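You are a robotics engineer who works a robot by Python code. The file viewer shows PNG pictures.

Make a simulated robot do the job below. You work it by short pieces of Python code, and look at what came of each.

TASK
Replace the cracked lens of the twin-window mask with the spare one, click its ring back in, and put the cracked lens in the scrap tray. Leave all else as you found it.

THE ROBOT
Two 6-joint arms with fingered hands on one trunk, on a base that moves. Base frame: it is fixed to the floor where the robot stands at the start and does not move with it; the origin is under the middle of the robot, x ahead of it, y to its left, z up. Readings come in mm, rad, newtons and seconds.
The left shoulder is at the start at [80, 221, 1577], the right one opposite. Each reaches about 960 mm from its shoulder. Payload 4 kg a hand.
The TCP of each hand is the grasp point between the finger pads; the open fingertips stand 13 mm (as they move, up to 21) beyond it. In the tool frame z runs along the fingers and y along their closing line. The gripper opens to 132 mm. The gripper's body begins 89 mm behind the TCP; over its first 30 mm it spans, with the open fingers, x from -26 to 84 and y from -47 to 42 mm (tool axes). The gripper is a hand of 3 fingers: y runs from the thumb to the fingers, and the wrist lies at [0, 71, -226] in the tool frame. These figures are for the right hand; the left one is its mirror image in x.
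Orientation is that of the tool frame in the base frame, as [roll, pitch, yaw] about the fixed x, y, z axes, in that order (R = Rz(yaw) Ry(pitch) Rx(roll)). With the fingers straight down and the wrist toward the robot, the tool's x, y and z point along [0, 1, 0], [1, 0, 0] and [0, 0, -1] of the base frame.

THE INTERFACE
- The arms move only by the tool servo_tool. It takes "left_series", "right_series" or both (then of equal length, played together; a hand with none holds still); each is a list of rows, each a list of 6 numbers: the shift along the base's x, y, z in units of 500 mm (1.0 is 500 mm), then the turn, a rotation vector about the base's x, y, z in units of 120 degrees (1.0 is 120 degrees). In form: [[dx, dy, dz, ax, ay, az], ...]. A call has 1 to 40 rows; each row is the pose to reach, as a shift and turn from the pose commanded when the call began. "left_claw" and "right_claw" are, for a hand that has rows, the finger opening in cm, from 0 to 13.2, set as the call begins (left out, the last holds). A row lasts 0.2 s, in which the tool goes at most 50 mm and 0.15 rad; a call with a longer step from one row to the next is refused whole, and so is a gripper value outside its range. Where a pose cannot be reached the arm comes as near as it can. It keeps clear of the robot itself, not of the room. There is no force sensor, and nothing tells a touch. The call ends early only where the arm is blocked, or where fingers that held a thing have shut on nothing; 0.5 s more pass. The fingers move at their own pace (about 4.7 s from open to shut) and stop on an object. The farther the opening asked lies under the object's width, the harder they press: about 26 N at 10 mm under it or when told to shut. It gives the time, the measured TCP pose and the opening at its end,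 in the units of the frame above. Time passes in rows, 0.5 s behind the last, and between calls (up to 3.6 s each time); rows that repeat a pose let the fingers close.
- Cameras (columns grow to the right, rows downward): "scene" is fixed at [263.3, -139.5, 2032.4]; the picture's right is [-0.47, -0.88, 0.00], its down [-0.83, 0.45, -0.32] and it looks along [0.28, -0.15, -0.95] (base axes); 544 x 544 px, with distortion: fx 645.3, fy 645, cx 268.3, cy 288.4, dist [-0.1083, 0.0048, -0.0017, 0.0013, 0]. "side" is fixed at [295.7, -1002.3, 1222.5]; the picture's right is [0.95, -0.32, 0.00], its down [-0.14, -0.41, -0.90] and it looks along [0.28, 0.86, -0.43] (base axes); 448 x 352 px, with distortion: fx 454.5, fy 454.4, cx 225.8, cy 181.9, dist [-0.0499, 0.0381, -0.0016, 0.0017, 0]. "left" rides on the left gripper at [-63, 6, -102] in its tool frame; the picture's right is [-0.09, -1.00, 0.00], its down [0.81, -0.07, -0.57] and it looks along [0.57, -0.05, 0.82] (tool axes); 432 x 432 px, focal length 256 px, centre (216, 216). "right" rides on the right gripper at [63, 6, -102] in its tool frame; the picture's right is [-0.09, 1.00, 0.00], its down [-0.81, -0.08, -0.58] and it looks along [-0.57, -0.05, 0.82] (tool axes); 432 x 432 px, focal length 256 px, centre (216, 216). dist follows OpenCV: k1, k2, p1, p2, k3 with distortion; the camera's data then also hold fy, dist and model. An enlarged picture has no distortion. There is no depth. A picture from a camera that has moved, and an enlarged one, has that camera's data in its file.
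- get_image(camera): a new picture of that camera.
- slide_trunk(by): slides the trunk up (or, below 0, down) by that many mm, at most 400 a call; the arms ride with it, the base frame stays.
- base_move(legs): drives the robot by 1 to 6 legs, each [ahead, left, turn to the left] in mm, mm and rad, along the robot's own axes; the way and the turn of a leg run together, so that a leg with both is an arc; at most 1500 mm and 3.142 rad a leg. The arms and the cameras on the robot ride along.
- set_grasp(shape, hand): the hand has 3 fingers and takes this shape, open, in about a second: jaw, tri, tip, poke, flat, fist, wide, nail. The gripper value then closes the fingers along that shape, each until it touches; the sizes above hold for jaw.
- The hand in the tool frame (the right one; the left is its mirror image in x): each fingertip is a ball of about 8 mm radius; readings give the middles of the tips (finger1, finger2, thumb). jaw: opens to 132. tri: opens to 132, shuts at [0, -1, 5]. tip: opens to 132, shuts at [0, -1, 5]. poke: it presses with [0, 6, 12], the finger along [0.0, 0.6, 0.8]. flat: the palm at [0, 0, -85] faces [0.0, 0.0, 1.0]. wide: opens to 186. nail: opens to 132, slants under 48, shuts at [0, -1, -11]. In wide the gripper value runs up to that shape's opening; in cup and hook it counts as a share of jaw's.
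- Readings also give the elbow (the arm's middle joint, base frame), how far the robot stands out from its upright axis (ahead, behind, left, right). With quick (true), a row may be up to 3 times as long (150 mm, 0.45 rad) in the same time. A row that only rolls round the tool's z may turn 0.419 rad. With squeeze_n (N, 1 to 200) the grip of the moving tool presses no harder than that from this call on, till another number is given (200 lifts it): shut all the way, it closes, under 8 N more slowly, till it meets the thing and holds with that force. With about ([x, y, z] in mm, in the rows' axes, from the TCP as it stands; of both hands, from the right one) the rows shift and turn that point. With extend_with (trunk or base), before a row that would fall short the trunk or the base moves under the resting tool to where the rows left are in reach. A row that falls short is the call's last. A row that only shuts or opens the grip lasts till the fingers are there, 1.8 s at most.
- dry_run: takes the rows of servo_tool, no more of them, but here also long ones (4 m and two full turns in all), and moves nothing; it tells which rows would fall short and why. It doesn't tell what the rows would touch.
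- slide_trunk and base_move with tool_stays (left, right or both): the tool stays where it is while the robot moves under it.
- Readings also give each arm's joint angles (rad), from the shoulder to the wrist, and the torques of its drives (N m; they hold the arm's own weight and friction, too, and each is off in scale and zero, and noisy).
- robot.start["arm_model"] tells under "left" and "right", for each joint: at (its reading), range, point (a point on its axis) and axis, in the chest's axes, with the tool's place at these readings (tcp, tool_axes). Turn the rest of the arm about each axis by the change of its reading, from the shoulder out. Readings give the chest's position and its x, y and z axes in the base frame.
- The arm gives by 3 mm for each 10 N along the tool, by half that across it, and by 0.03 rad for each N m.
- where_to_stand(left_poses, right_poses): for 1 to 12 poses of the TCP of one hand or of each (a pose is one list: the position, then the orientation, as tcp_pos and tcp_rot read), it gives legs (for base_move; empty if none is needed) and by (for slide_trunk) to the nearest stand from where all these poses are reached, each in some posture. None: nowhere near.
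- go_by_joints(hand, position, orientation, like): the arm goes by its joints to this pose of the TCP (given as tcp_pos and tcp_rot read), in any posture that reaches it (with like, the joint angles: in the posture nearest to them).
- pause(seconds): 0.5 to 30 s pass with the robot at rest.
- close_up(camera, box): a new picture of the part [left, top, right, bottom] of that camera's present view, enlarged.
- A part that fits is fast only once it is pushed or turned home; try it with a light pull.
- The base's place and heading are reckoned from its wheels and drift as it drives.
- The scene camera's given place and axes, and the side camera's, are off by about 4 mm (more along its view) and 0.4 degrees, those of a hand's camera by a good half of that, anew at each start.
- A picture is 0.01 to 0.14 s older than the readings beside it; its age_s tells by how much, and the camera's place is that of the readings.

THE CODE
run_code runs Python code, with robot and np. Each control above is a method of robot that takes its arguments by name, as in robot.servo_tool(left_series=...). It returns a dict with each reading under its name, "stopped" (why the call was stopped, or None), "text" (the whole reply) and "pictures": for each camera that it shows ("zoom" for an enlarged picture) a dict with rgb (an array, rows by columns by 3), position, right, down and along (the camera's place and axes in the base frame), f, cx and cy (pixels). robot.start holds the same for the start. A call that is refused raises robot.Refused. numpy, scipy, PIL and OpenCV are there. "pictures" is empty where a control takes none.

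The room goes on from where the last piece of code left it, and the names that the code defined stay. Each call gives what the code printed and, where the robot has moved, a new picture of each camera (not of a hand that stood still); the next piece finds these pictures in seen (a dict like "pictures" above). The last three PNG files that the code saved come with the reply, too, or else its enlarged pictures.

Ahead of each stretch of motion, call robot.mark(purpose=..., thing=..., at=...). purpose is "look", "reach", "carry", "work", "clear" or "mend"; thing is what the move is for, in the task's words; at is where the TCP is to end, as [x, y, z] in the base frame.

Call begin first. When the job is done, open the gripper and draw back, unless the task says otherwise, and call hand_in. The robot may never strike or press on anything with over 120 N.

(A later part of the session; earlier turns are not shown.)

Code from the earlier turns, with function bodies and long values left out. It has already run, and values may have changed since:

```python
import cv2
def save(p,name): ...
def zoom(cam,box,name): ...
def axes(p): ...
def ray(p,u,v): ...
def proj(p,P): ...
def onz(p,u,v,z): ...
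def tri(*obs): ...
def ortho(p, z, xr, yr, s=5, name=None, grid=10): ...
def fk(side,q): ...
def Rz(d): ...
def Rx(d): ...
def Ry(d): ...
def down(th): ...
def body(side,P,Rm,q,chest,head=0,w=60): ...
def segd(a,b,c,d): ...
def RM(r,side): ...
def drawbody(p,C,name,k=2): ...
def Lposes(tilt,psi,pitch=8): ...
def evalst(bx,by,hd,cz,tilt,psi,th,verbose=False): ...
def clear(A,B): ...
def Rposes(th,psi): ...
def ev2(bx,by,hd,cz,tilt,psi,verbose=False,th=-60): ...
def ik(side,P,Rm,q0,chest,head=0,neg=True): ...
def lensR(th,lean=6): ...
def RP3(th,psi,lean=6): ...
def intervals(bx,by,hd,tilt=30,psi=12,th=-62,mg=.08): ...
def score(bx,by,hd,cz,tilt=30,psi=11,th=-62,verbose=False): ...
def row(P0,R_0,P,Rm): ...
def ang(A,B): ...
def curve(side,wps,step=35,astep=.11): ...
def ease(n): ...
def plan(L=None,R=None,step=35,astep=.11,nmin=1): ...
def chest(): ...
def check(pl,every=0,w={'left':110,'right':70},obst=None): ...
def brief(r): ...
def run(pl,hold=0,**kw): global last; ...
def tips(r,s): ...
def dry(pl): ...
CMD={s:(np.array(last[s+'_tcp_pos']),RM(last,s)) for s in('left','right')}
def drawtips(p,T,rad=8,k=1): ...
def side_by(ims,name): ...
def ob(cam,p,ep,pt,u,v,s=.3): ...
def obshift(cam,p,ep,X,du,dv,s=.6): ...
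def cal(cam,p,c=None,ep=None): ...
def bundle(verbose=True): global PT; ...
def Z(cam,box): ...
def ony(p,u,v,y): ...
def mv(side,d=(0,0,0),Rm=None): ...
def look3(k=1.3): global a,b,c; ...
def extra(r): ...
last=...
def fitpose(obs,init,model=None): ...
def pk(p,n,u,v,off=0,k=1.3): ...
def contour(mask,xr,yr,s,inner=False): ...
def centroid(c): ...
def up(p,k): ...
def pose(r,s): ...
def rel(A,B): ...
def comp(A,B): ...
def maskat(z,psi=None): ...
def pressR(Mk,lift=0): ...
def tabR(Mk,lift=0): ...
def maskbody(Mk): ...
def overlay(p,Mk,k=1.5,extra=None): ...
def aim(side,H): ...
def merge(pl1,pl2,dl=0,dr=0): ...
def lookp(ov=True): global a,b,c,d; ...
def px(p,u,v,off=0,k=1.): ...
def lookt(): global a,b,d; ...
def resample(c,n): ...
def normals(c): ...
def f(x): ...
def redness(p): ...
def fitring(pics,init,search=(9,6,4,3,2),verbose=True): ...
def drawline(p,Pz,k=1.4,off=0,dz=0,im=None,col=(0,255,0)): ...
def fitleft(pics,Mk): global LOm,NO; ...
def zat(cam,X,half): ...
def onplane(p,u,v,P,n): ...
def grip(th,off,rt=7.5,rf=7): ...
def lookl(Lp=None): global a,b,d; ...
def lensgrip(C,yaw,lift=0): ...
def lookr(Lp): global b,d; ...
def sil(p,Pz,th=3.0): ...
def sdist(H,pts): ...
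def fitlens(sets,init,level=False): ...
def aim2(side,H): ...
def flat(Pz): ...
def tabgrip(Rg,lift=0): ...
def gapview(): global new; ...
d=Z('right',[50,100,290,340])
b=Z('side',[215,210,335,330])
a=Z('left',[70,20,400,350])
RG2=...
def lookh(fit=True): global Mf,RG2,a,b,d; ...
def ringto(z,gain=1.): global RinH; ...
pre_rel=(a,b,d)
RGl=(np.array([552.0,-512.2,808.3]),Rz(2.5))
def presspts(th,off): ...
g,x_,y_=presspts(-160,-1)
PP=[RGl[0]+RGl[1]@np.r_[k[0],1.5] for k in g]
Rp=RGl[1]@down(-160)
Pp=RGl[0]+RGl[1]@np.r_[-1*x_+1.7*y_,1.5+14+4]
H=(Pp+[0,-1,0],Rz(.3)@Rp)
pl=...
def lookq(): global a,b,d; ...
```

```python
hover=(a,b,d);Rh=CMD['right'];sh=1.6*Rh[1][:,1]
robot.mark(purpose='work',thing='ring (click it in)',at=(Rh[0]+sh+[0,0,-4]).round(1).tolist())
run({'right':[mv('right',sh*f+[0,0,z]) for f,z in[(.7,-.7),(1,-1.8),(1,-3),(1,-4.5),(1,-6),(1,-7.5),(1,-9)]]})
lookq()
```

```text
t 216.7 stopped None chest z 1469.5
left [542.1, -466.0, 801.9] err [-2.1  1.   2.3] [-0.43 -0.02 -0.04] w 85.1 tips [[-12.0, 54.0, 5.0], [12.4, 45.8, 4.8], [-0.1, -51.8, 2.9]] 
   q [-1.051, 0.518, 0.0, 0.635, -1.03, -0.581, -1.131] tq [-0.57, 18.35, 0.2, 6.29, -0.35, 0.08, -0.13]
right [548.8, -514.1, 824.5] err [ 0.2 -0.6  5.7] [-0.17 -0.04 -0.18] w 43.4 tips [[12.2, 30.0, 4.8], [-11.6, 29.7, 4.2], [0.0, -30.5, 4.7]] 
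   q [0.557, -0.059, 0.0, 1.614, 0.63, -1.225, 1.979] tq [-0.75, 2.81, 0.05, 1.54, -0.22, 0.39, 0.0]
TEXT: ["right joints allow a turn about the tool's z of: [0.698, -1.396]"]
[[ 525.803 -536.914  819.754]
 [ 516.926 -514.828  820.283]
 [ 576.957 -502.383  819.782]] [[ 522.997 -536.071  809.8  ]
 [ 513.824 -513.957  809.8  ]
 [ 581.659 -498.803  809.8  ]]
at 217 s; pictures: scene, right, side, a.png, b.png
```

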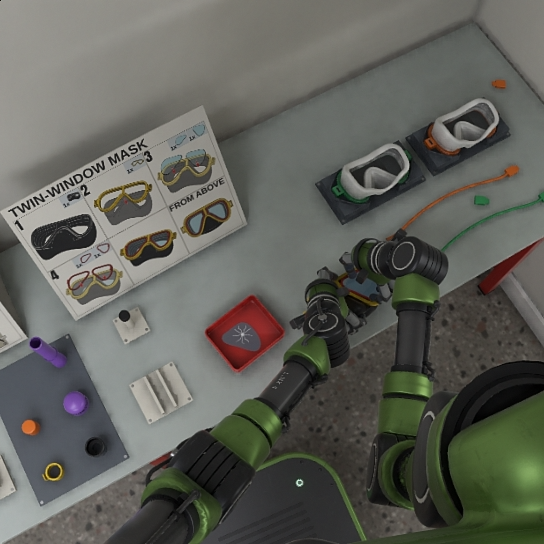

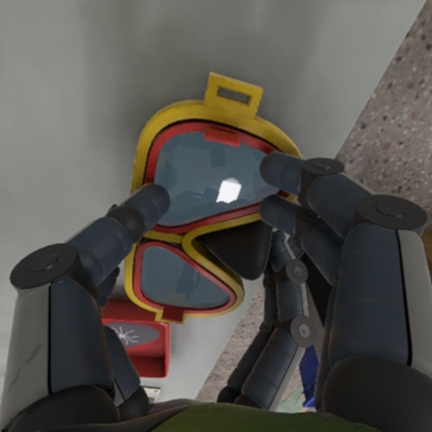

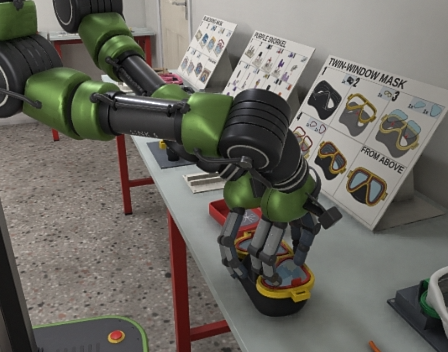

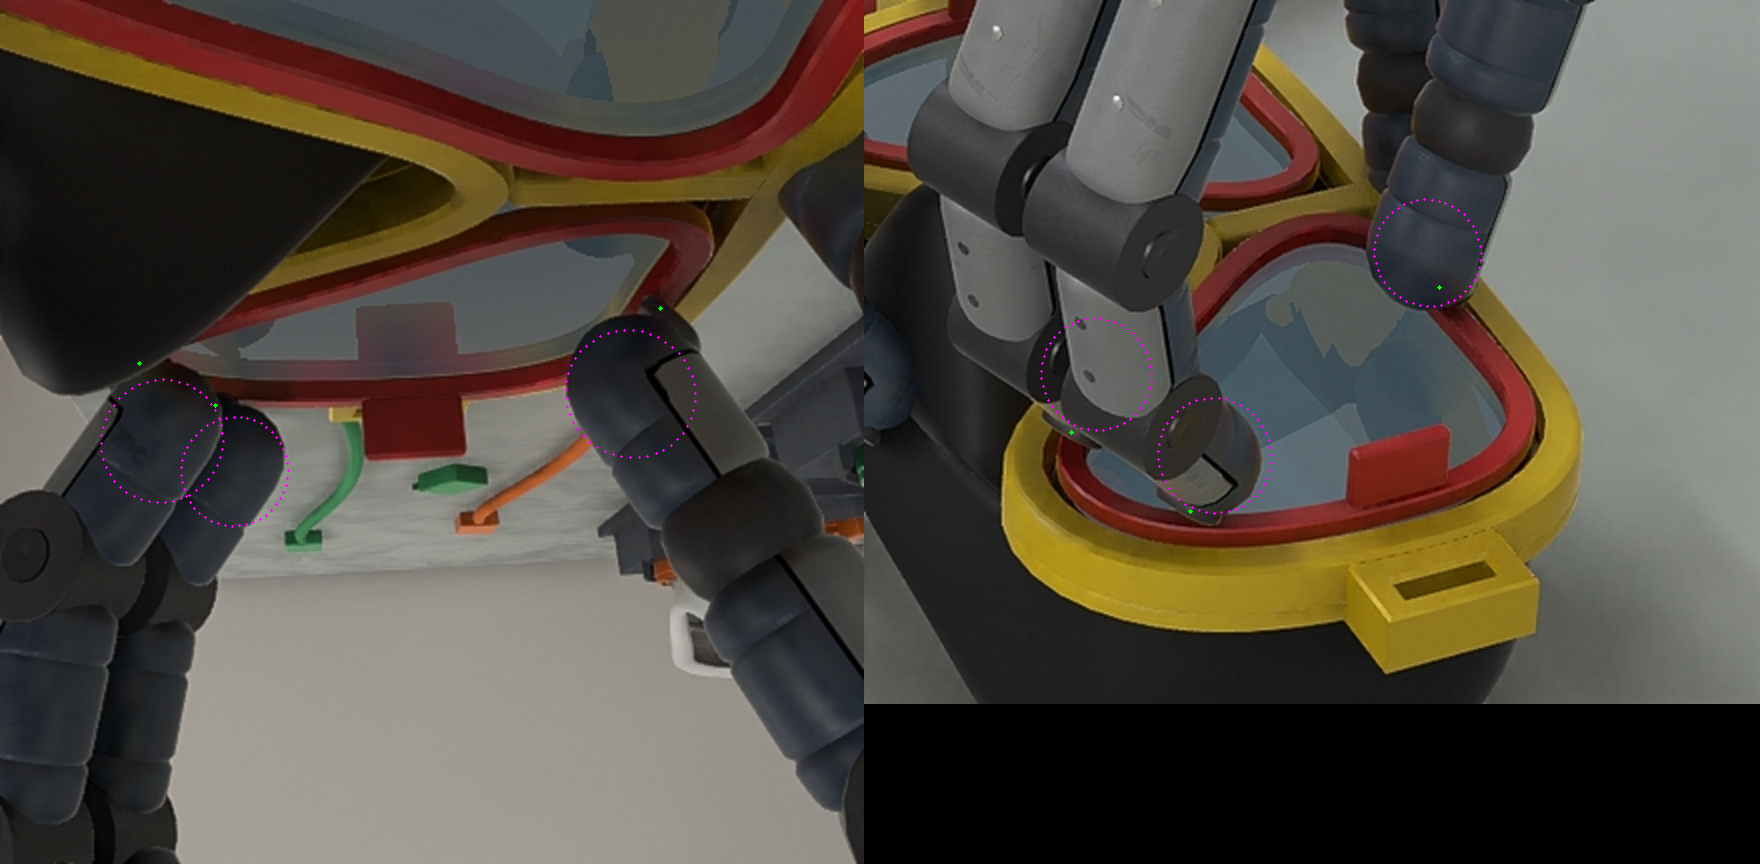

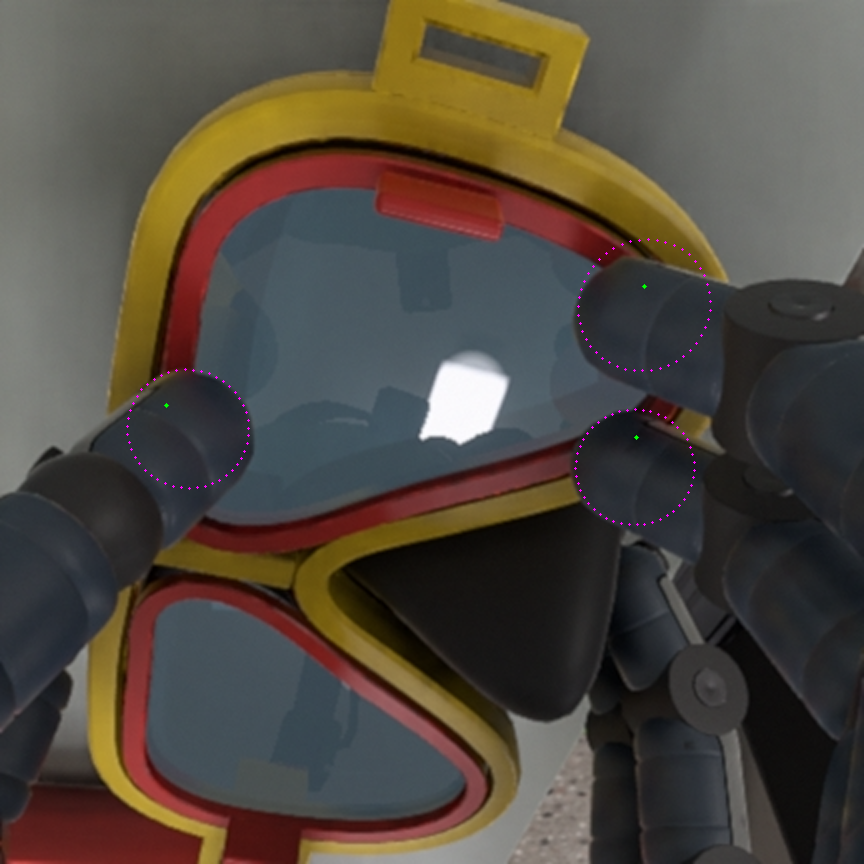

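```python
def tabh():
    p=Z('left',[195,225,267,297]);return p
t1=tabh()
run({'right':[mv('right',[0,0,z]) for z in(-1.2,-2.4,-3.6,-4.8)]})
t2=tabh();lookq();side_by([up(t1,2),up(t2,2)],'c.png')
```

```text
t 220.7 stopped None chest z 1469.8
left [541.9, -465.9, 802.0] err [-2.3  1.1  2.4] [-0.43 -0.02  0.02] w 84.7 tips [[-12.0, 54.0, 5.0], [12.4, 45.8, 4.8], [-0.1, -51.8, 2.9]] 
   q [-1.049, 0.524, 0.0, 0.627, -1.033, -0.579, -1.124] tq [-1.26, 19.24, 0.16, 6.75, -0.17, 0.24, -0.21]
right [548.5, -512.7, 822.8] err [-0.1  0.8  8.8] [-0.17 -0.04 -0.18] w 45.0 tips [[12.4, 30.7, 4.9], [-12.4, 31.4, 4.6], [0.5, -30.6, 3.5]] 
   q [0.557, -0.056, 0.0, 1.606, 0.632, -1.222, 1.976] tq [-1.08, 1.72, -0.19, -0.49, -0.56, 0.68, -0.13]
TEXT: ["right joints allow a turn about the tool's z of: [0.698, -1.396]"]
[[ 524.934 -535.969  817.955]
 [ 514.749 -513.345  818.181]
 [ 576.941 -501.403  819.283]] [[ 522.997 -536.071  809.8  ]
 [ 513.824 -513.957  809.8  ]
 [ 581.659 -498.803  809.8  ]]
at 221 s; pictures: scene, side, a.png, b.png, c.png
```

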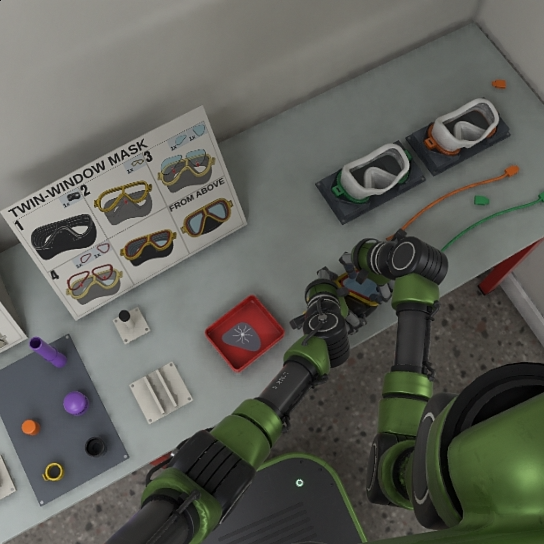

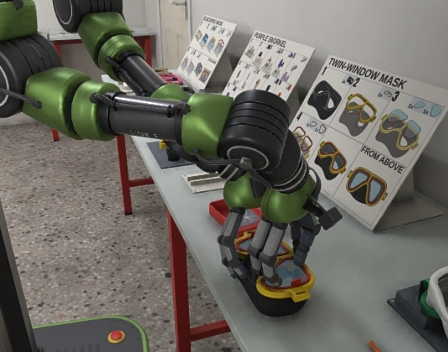

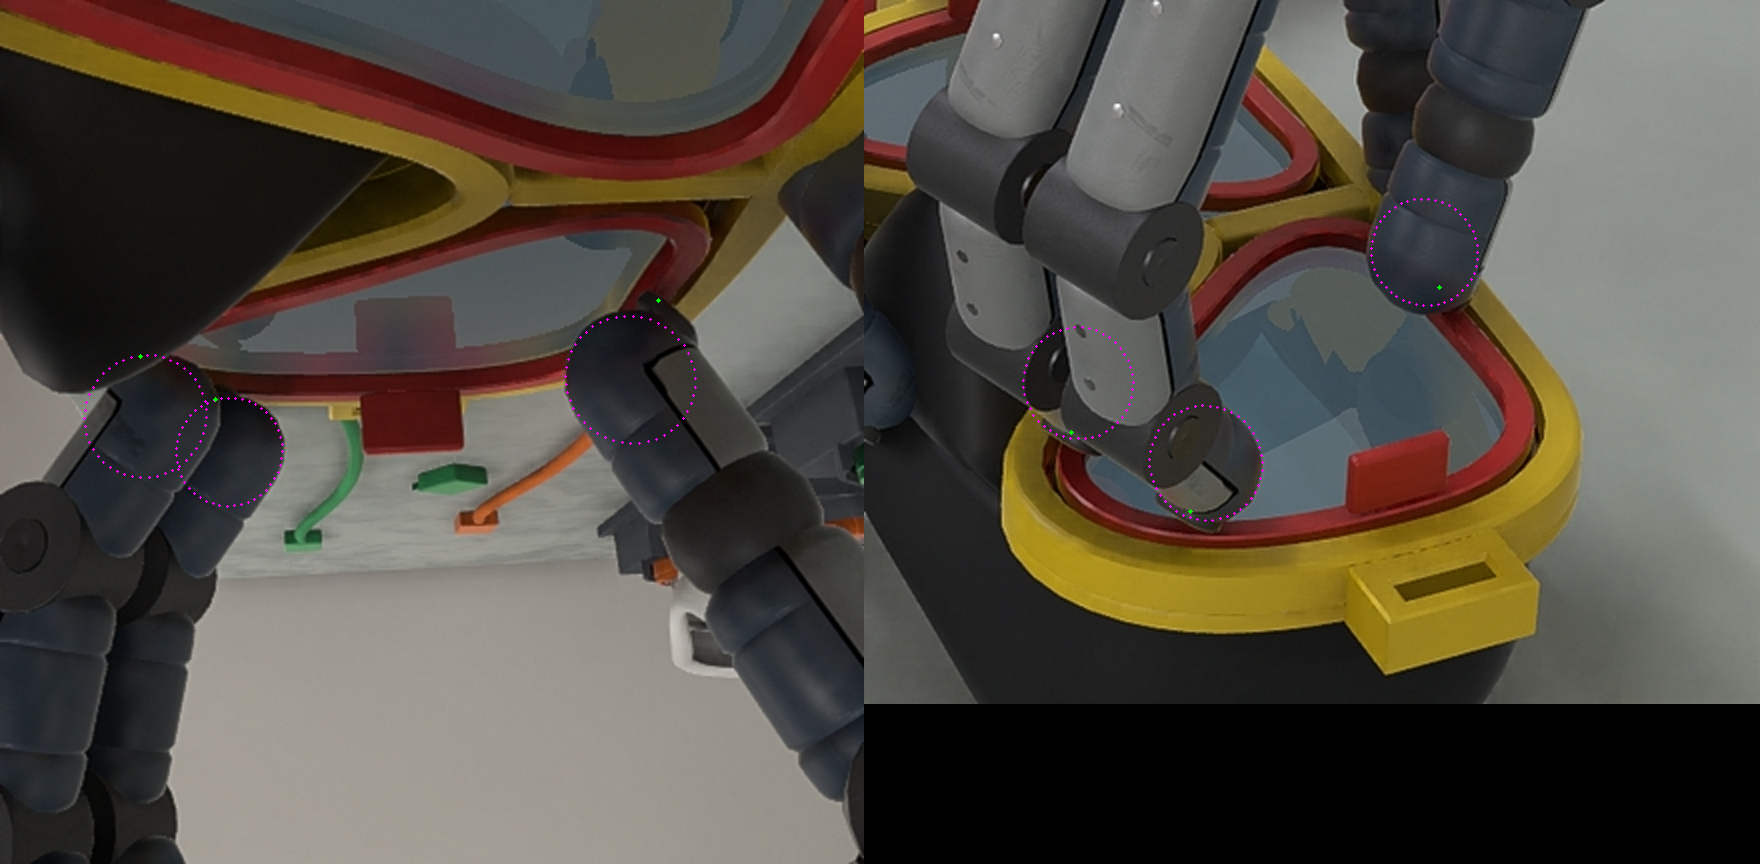

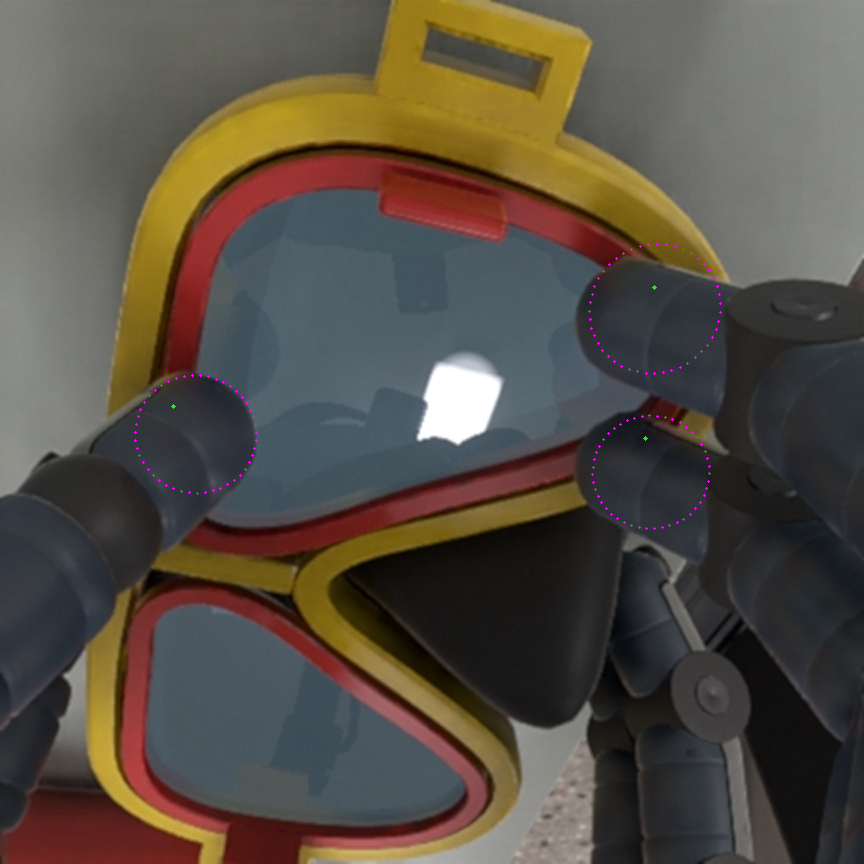

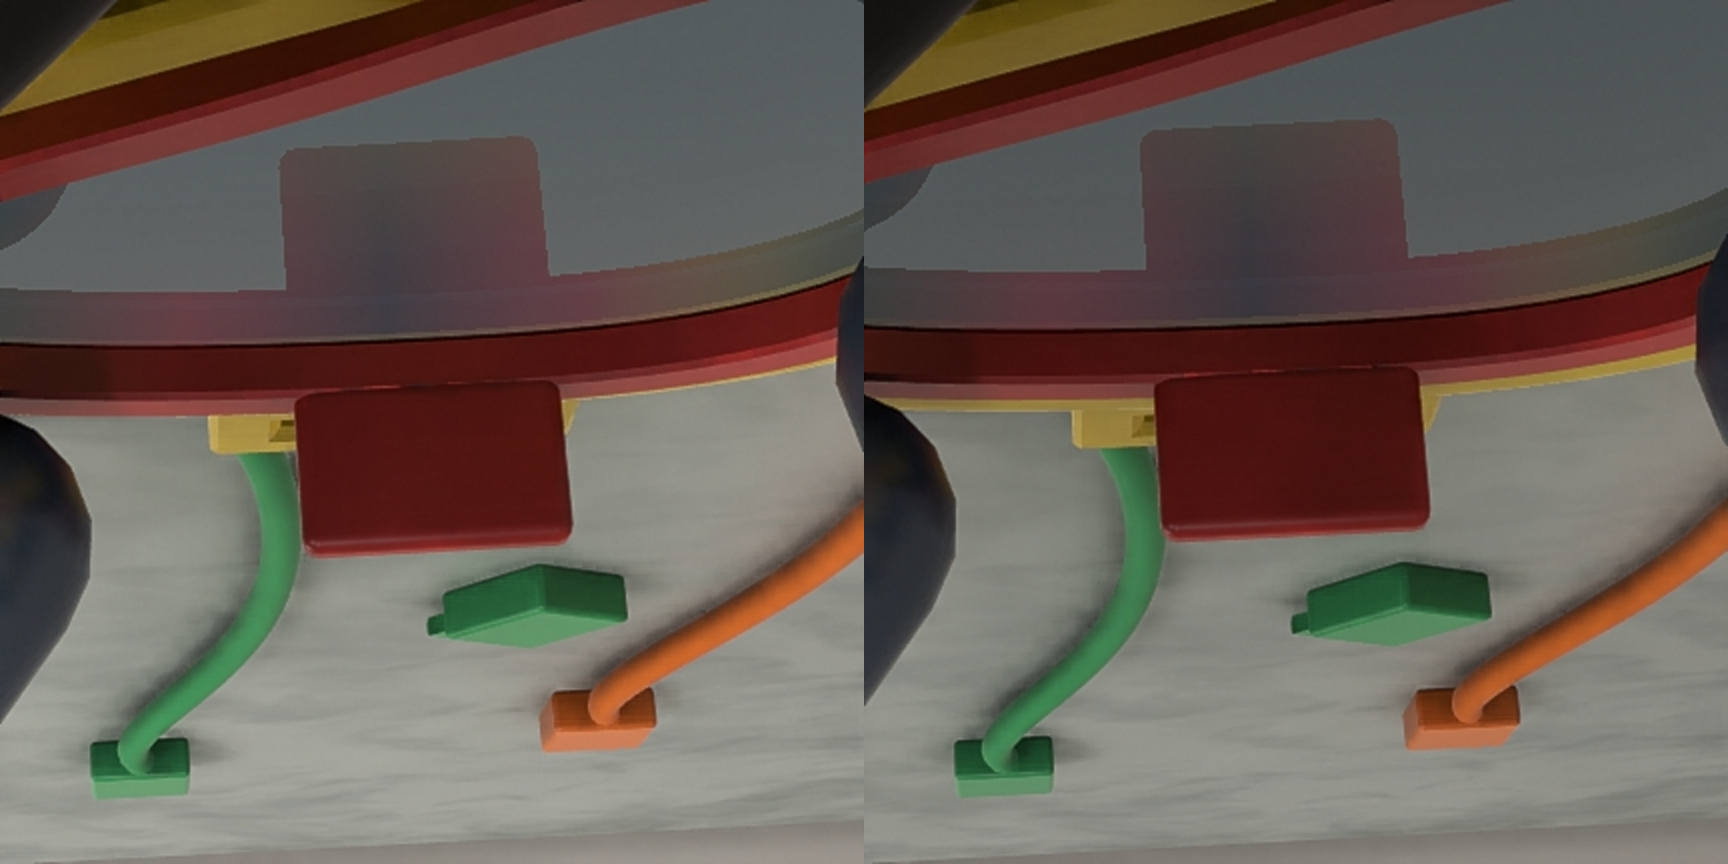

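```python
robot.mark(purpose='clear',thing='ring',at=(CMD['right'][0]+[0,0,16]).round(1).tolist())
run(plan(R=[mv('right',[0,0,16])],step=5))
t3=tabh();lookq();side_by([up(t2,2),up(t3,2)],'c.png')
side_by([up(hover[0],2),up(a,2)],'a.png');side_by([up(hover[1],2),up(b,2)],'b.png')
```

```text
t 222.7 stopped None chest z 1470.9
left [542.3, -466.3, 801.9] err [-1.9  0.7  2.3] [-0.29  0.27  0.02] w 84.6 tips [[-12.0, 54.0, 5.0], [12.4, 45.8, 4.8], [-0.1, -51.8, 2.9]] 
   q [-1.051, 0.515, 0.0, 0.644, -1.019, -0.585, -1.141] tq [-0.3, 18.7, 0.27, 7.05, -0.35, 0.25, -0.07]
right [547.6, -513.7, 830.1] err [-1.  -0.2  0.1] [ 0.07  0.13 -0.29] w 43.7 tips [[12.3, 29.6, 4.3], [-12.1, 28.5, 4.7], [-0.3, -31.0, 4.6]] 
   q [0.56, -0.065, 0.0, 1.639, 0.627, -1.244, 1.99] tq [-0.97, 5.8, 0.08, 4.49, 0.46, 0.2, 0.11]
TEXT: ["right joints allow a turn about the tool's z of: [0.698, -1.222]"]
[[ 524.953 -536.388  825.823]
 [ 516.629 -513.425  825.47 ]
 [ 576.114 -501.551  825.451]] [[ 522.997 -536.071  809.8  ]
 [ 513.824 -513.957  809.8  ]
 [ 581.659 -498.803  809.8  ]]
at 223 s; pictures: scene, right, side, c.png, a.png, b.png
```

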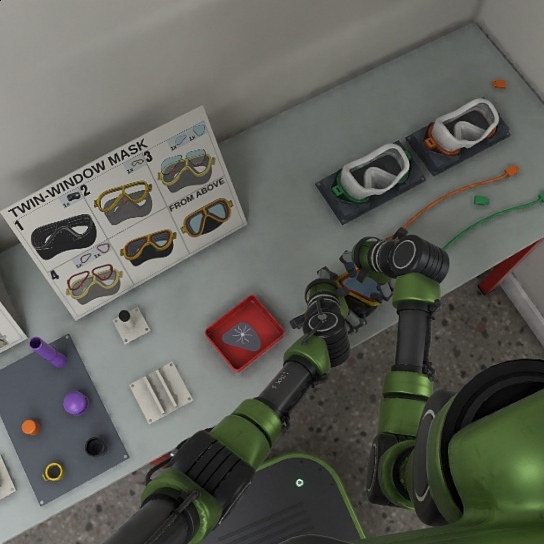

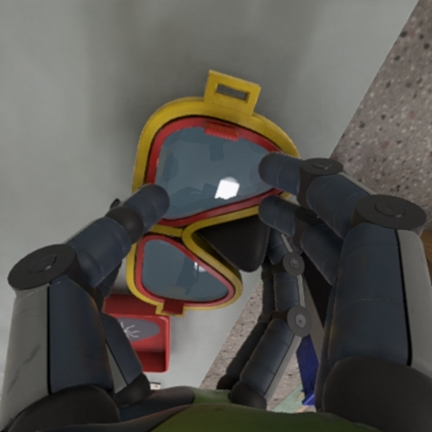

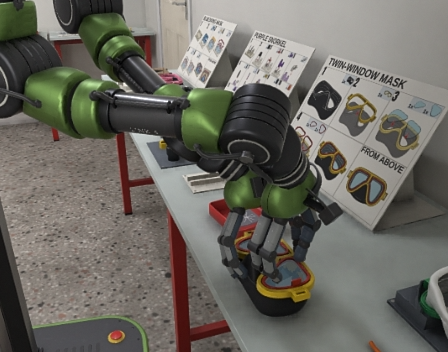

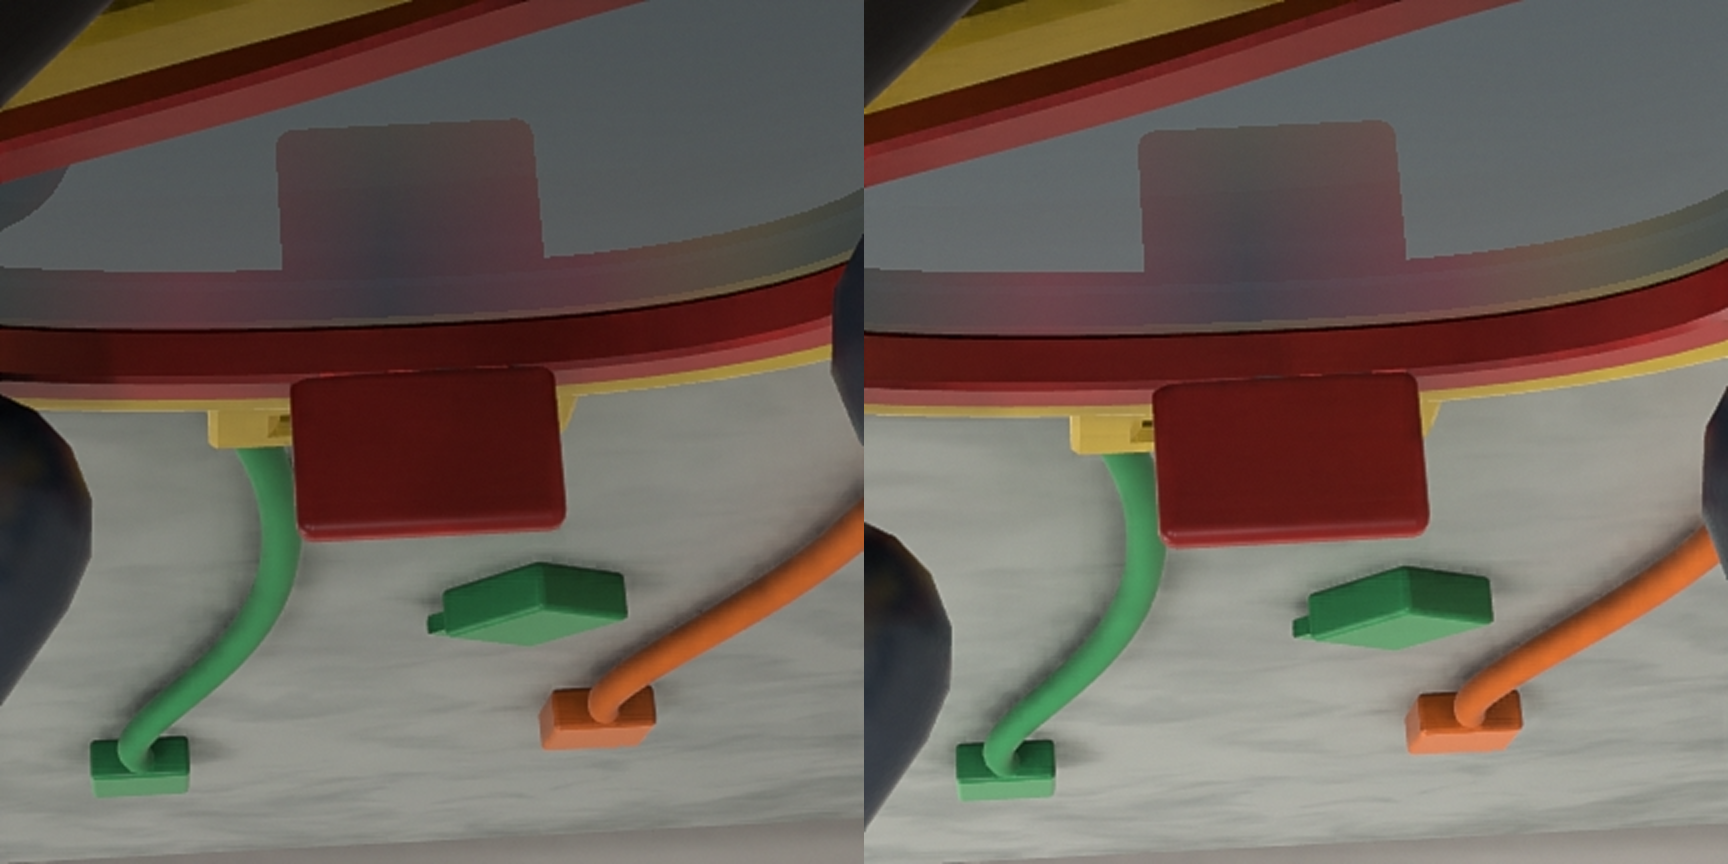

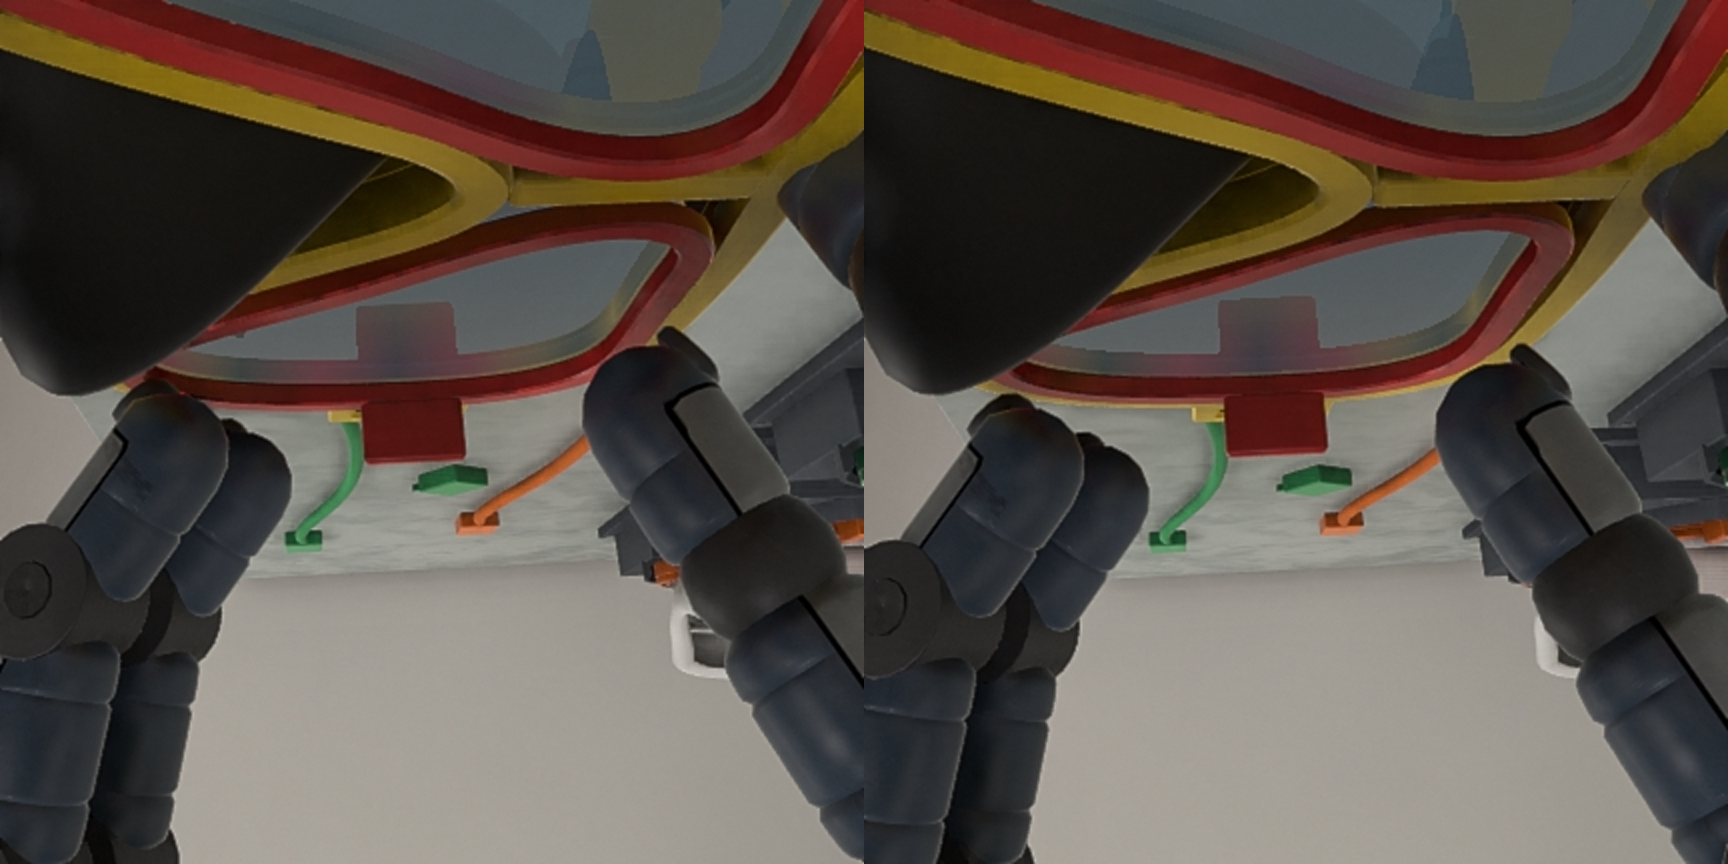

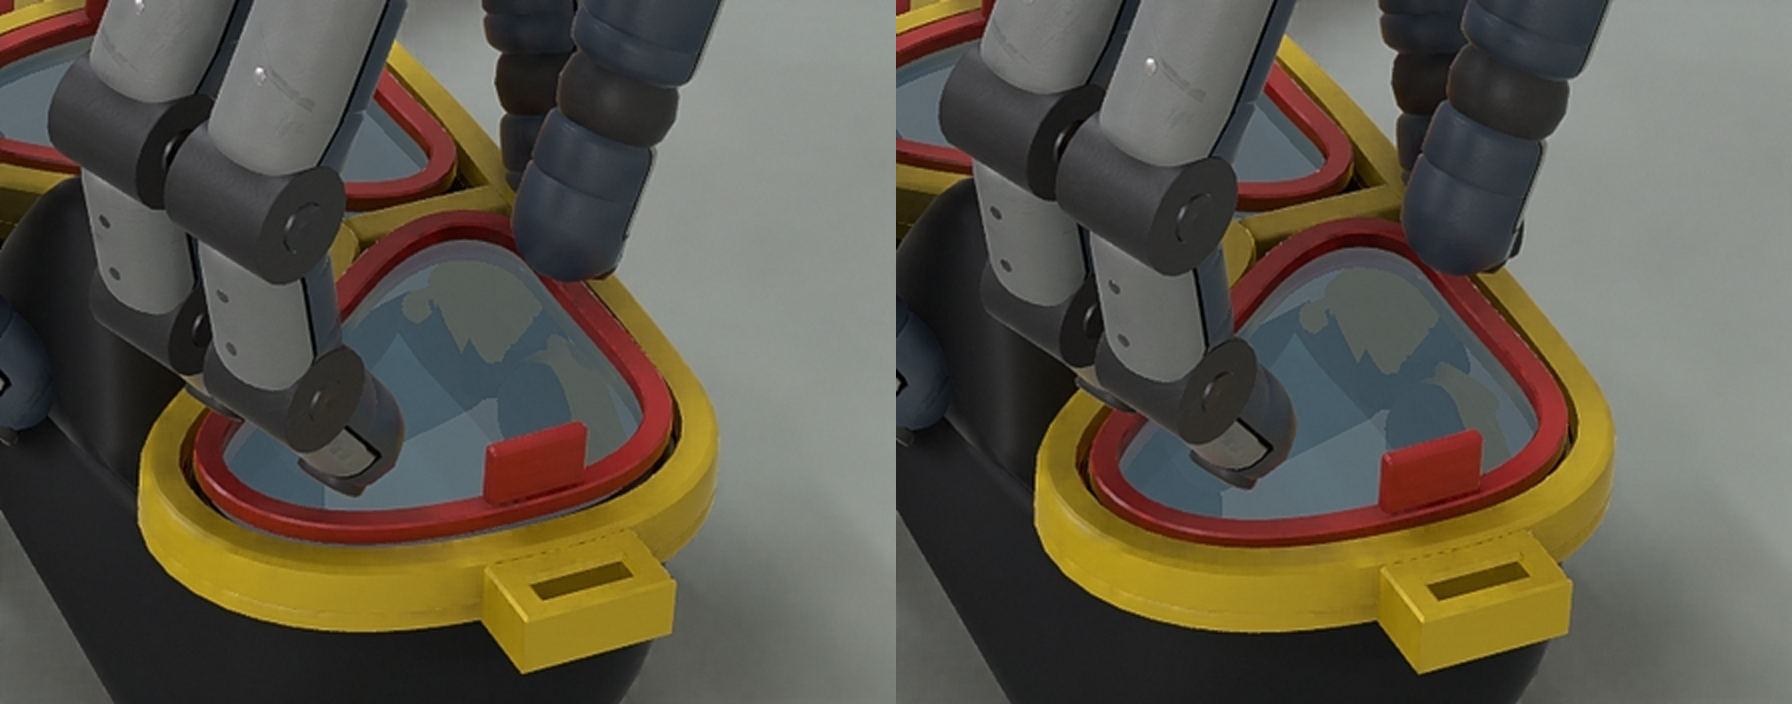

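```python
RGs=fitring([a,b,d],RGl,search=(3,2,2))
HT=tabgrip((np.array([551.6,-512.3,807.2]),Rz(2.3)),.6);HT=(HT[0]+[.4,-1.0,0],Rz(.3)@HT[1])
robot.mark(purpose='reach',thing="ring's tab (for a light test pull)",at=HT[0].round(1).tolist())
pl=plan(R=[mv('right',[0,0,8]),((CMD['right'][0]+HT[0])/2*[1,1,0]+[0,0,840],down(-125)),(HT[0]+[0,0,14],HT[1]),HT],step=7,astep=.13)
if 'fall short' not in dry(pl): run(pl,right_claw=2.2)
def lookp2():
    global a,b,d
    a=Z('left',[175,205,285,315]);b=Z('side',[255,255,330,314]);d=Z('right',[150,125,300,275]);T=tips(last,'right')
    side_by([up(a,1.4),up(b,1.4),up(d,1.4)],'a.png');print(T)
lookp2()
```

```text
ring [ 550.9  -513.07  808.23] [ 1.34 -1.    2.67] n [87, 113, 101] med 0.22
t 228.7 stopped None chest z 1470.9
left [542.3, -466.3, 801.9] err [-1.9  0.7  2.3] [-0.3   0.17  0.02] w 84.6 tips [[-12.0, 54.0, 5.0], [12.4, 45.8, 4.8], [-0.1, -51.8, 2.9]] 
   q [-1.051, 0.513, 0.0, 0.648, -1.019, -0.585, -1.141] tq [-0.44, 17.71, 0.32, 6.5, -0.36, 0.14, -0.08]
right [551.8, -540.6, 820.7] err [-1.3 -0.5 -1.6] [-0.31 -0.19 -0.37] w 21.6 tips [[12.1, 18.8, 4.9], [-12.0, 18.8, 5.1], [-0.4, -20.1, 4.1]] 
   q [0.562, 0.187, 0.0, 1.333, 0.504, -1.909, 0.955] tq [-0.94, 8.25, -0.04, 4.2, 0.37, -0.14, 0.05]
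TEXT: ["right joints allow a turn about the tool's z of: [1.92, -0.175]"]
[[ 564.646 -559.198  817.098]
 [ 540.565 -560.151  816.826]
 [ 550.645 -520.847  815.27 ]]
at 229 s; pictures: scene, right, side, a.png
```

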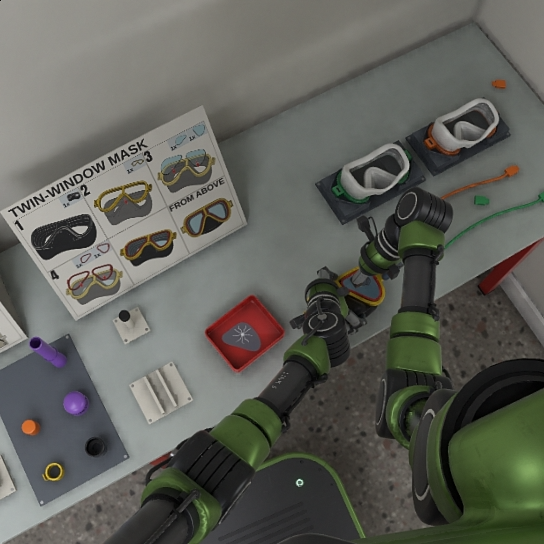

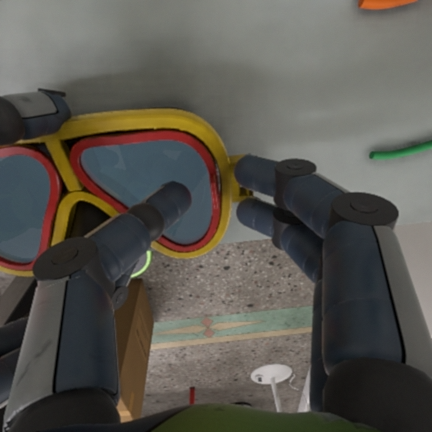

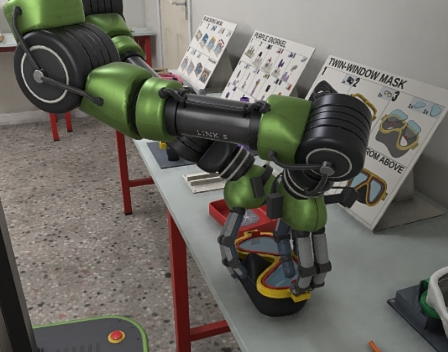

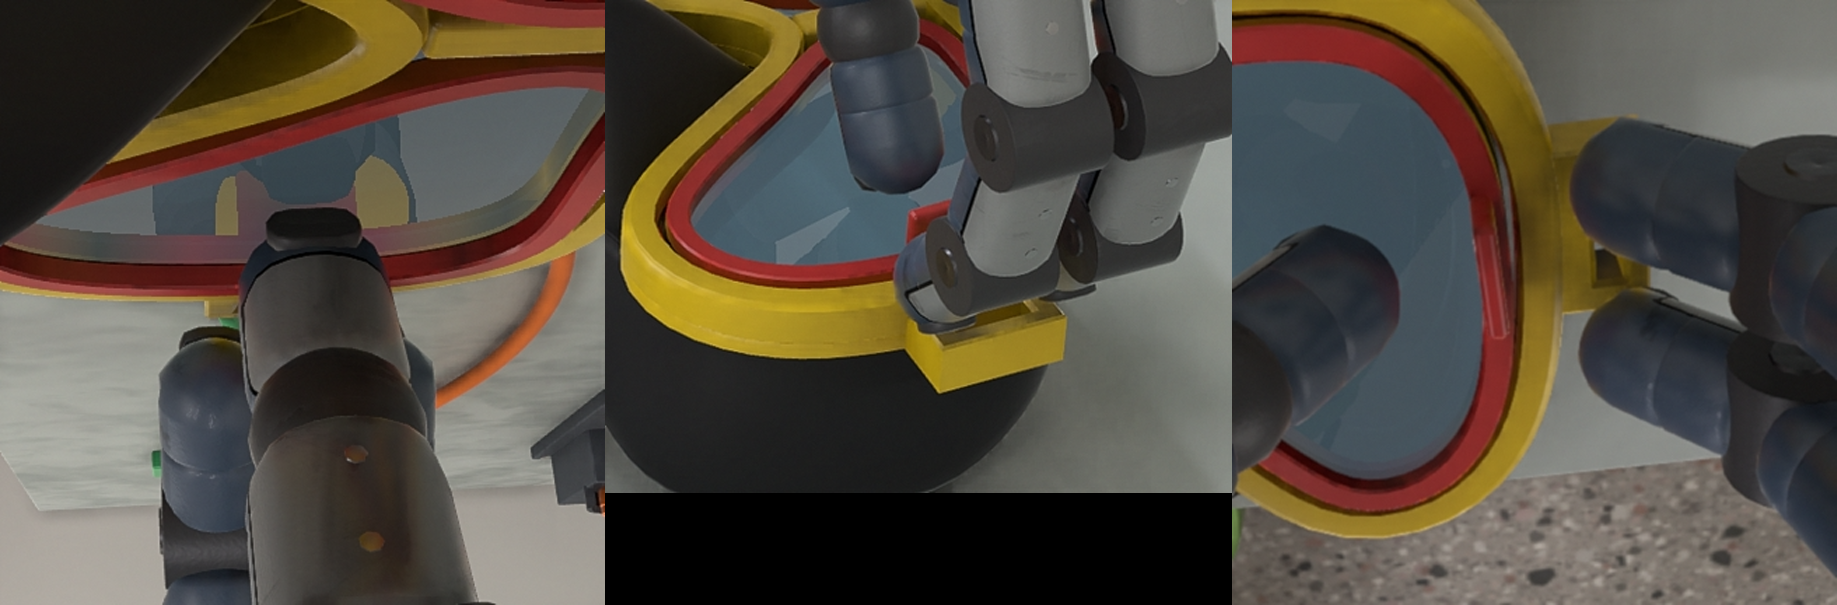

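```python
print(CMD)
print(last['text'])
lookp2()
```

```text
{'left': (array([ 544.168, -466.986,  799.578]), array([[-0.073, -0.994,  0.078],
       [-0.873,  0.025, -0.487],
       [ 0.483, -0.103, -0.87 ]])), 'right': (array([ 553.077, -540.105,  822.255]), array([[ 0.999,  0.045,  0.003],
       [ 0.045, -0.997, -0.061],
       [-0.   ,  0.061, -0.998]]))}
clock: 228.7
left_tcp_pos: [542.3, -466.3, 801.9]
left_tcp_rot: [-3.026, -0.509, -1.652]
left_gripper_width: 84.6
left_shape: jaw
left_fingertips: [[-12.0, 54.0, 5.0], [12.4, 45.8, 4.8], [-0.1, -51.8, 2.9]]
left_joint angles: [-1.051, 0.513, 0.0, 0.648, -1.019, -0.585, -1.141]
left_joint torques: [-0.44, 17.71, 0.32, 6.5, -0.36, 0.14, -0.08]
left_elbow: [328.5, -82.6, 1161.7]
right_tcp_pos: [551.8, -540.6, 820.7]
right_tcp_rot: [3.075, -0.003, 0.039]
right_gripper_width: 21.6
right_shape: jaw
right_fingertips: [[12.1, 18.8, 4.9], [-12.0, 18.8, 5.1], [-0.4, -20.1, 4.1]]
right_joint angles: [0.562, 0.187, 0.0, 1.333, 0.504, -1.909, 0.955]
right_joint torques: [-0.94, 8.25, -0.04, 4.2, 0.37, -0.14, 0.05]
right_elbow: [282.7, -387.3, 1110.7]
right joints allow a turn about the tool's z of: [1.92, -0.175]
trunk travel left (down, up): [-721.0, 119.0]
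robot x, y, heading: [139.0, -94.5, -0.093]
stands out: [542.0, 290.0, 317.0, 525.0]
chest position: [140.6, -98.5, 1470.9]
chest axes: [[0.9958, -0.091, -0.0019], [0.0911, 0.9958, 0.0017], [0.0017, -0.0019, 1.0]]
[[ 564.646 -559.198  817.098]
 [ 540.565 -560.151  816.826]
 [ 550.645 -520.847  815.27 ]]
at 231 s; pictures: a.png
```

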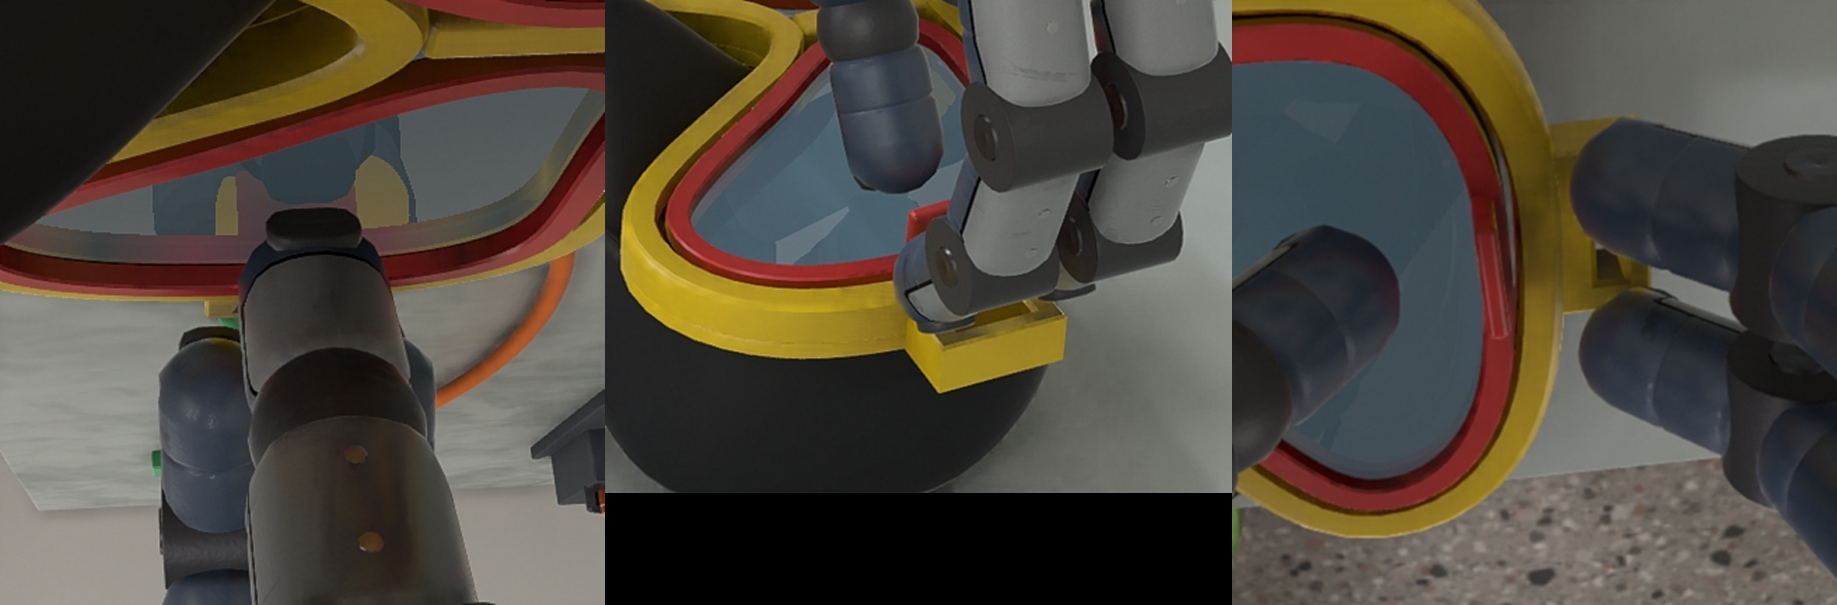

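```python
pre_a,pre_b,pre_d=a,b,d
robot.mark(purpose='reach',thing="the ring's tab (for a light test pull)",at=[552.5,-539.6,821.6])
r=run({'right':[mv('right',(0.5,0.7,0.9))]},hold=1,right_claw=0,squeeze_n=9)
print(r['text'])
lookp2()
```

```text
t 232.3 stopped None chest z 1470.9
left [542.3, -466.3, 801.9] err [-1.9  0.7  2.3] [-0.3   0.17  0.02] w 84.6 tips [[-12.0, 54.0, 5.0], [12.4, 45.8, 4.8], [-0.1, -51.8, 2.9]] 
   q [-1.051, 0.513, 0.0, 0.646, -1.019, -0.585, -1.141] tq [-0.54, 18.08, 0.26, 6.77, -0.37, 0.17, -0.12]
right [552.5, -540.0, 823.1] err [-1.1 -0.6 -0.1] [-0.31 -0.19 -0.37] w 0.0 tips [[12.4, 8.6, 5.2], [-11.8, 7.6, 6.2], [0.0, -7.7, 4.8]] 
   q [0.56, 0.185, 0.0, 1.337, 0.506, -1.913, 0.956] tq [-1.21, 7.6, 0.23, 4.02, 0.43, -0.3, 0.15]
TEXT: ["right joints allow a turn about the tool's z of: [1.92, -0.175]"]
clock: 232.3
left_tcp_pos: [542.3, -466.3, 801.9]
left_tcp_rot: [-3.026, -0.509, -1.652]
left_gripper_width: 84.6
left_shape: jaw
left_fingertips: [[-12.0, 54.0, 5.0], [12.4, 45.8, 4.8], [-0.1, -51.8, 2.9]]
left_joint angles: [-1.051, 0.513, 0.0, 0.646, -1.019, -0.585, -1.141]
left_joint torques: [-0.54, 18.08, 0.26, 6.77, -0.37, 0.17, -0.12]
left_elbow: [328.5, -82.6, 1161.7]
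right_tcp_pos: [552.5, -540.0, 823.1]
right_tcp_rot: [3.075, -0.003, 0.039]
right_gripper_width: 0.0
right_shape: jaw
right_fingertips: [[12.4, 8.6, 5.2], [-11.8, 7.6, 6.2], [0.0, -7.7, 4.8]]
right_joint angles: [0.56, 0.185, 0.0, 1.337, 0.506, -1.913, 0.956]
right_joint torques: [-1.21, 7.6, 0.23, 4.02, 0.43, -0.3, 0.15]
right_elbow: [282.7, -387.3, 1110.7]
right joints allow a turn about the tool's z of: [1.92, -0.175]
trunk travel left (down, up): [-721.0, 119.0]
robot x, y, heading: [139.0, -94.5, -0.093]
stands out: [542.0, 290.0, 317.0, 525.0]
chest position: [140.6, -98.5, 1470.9]
chest axes: [[0.9958, -0.091, -0.0019], [0.0911, 0.9958, 0.0017], [0.0017, -0.0019, 1.0]]
[[ 565.252 -548.436  818.521]
 [ 541.038 -548.449  817.384]
 [ 552.229 -532.641  817.798]]
at 233 s; pictures: scene, right, side, a.png
```

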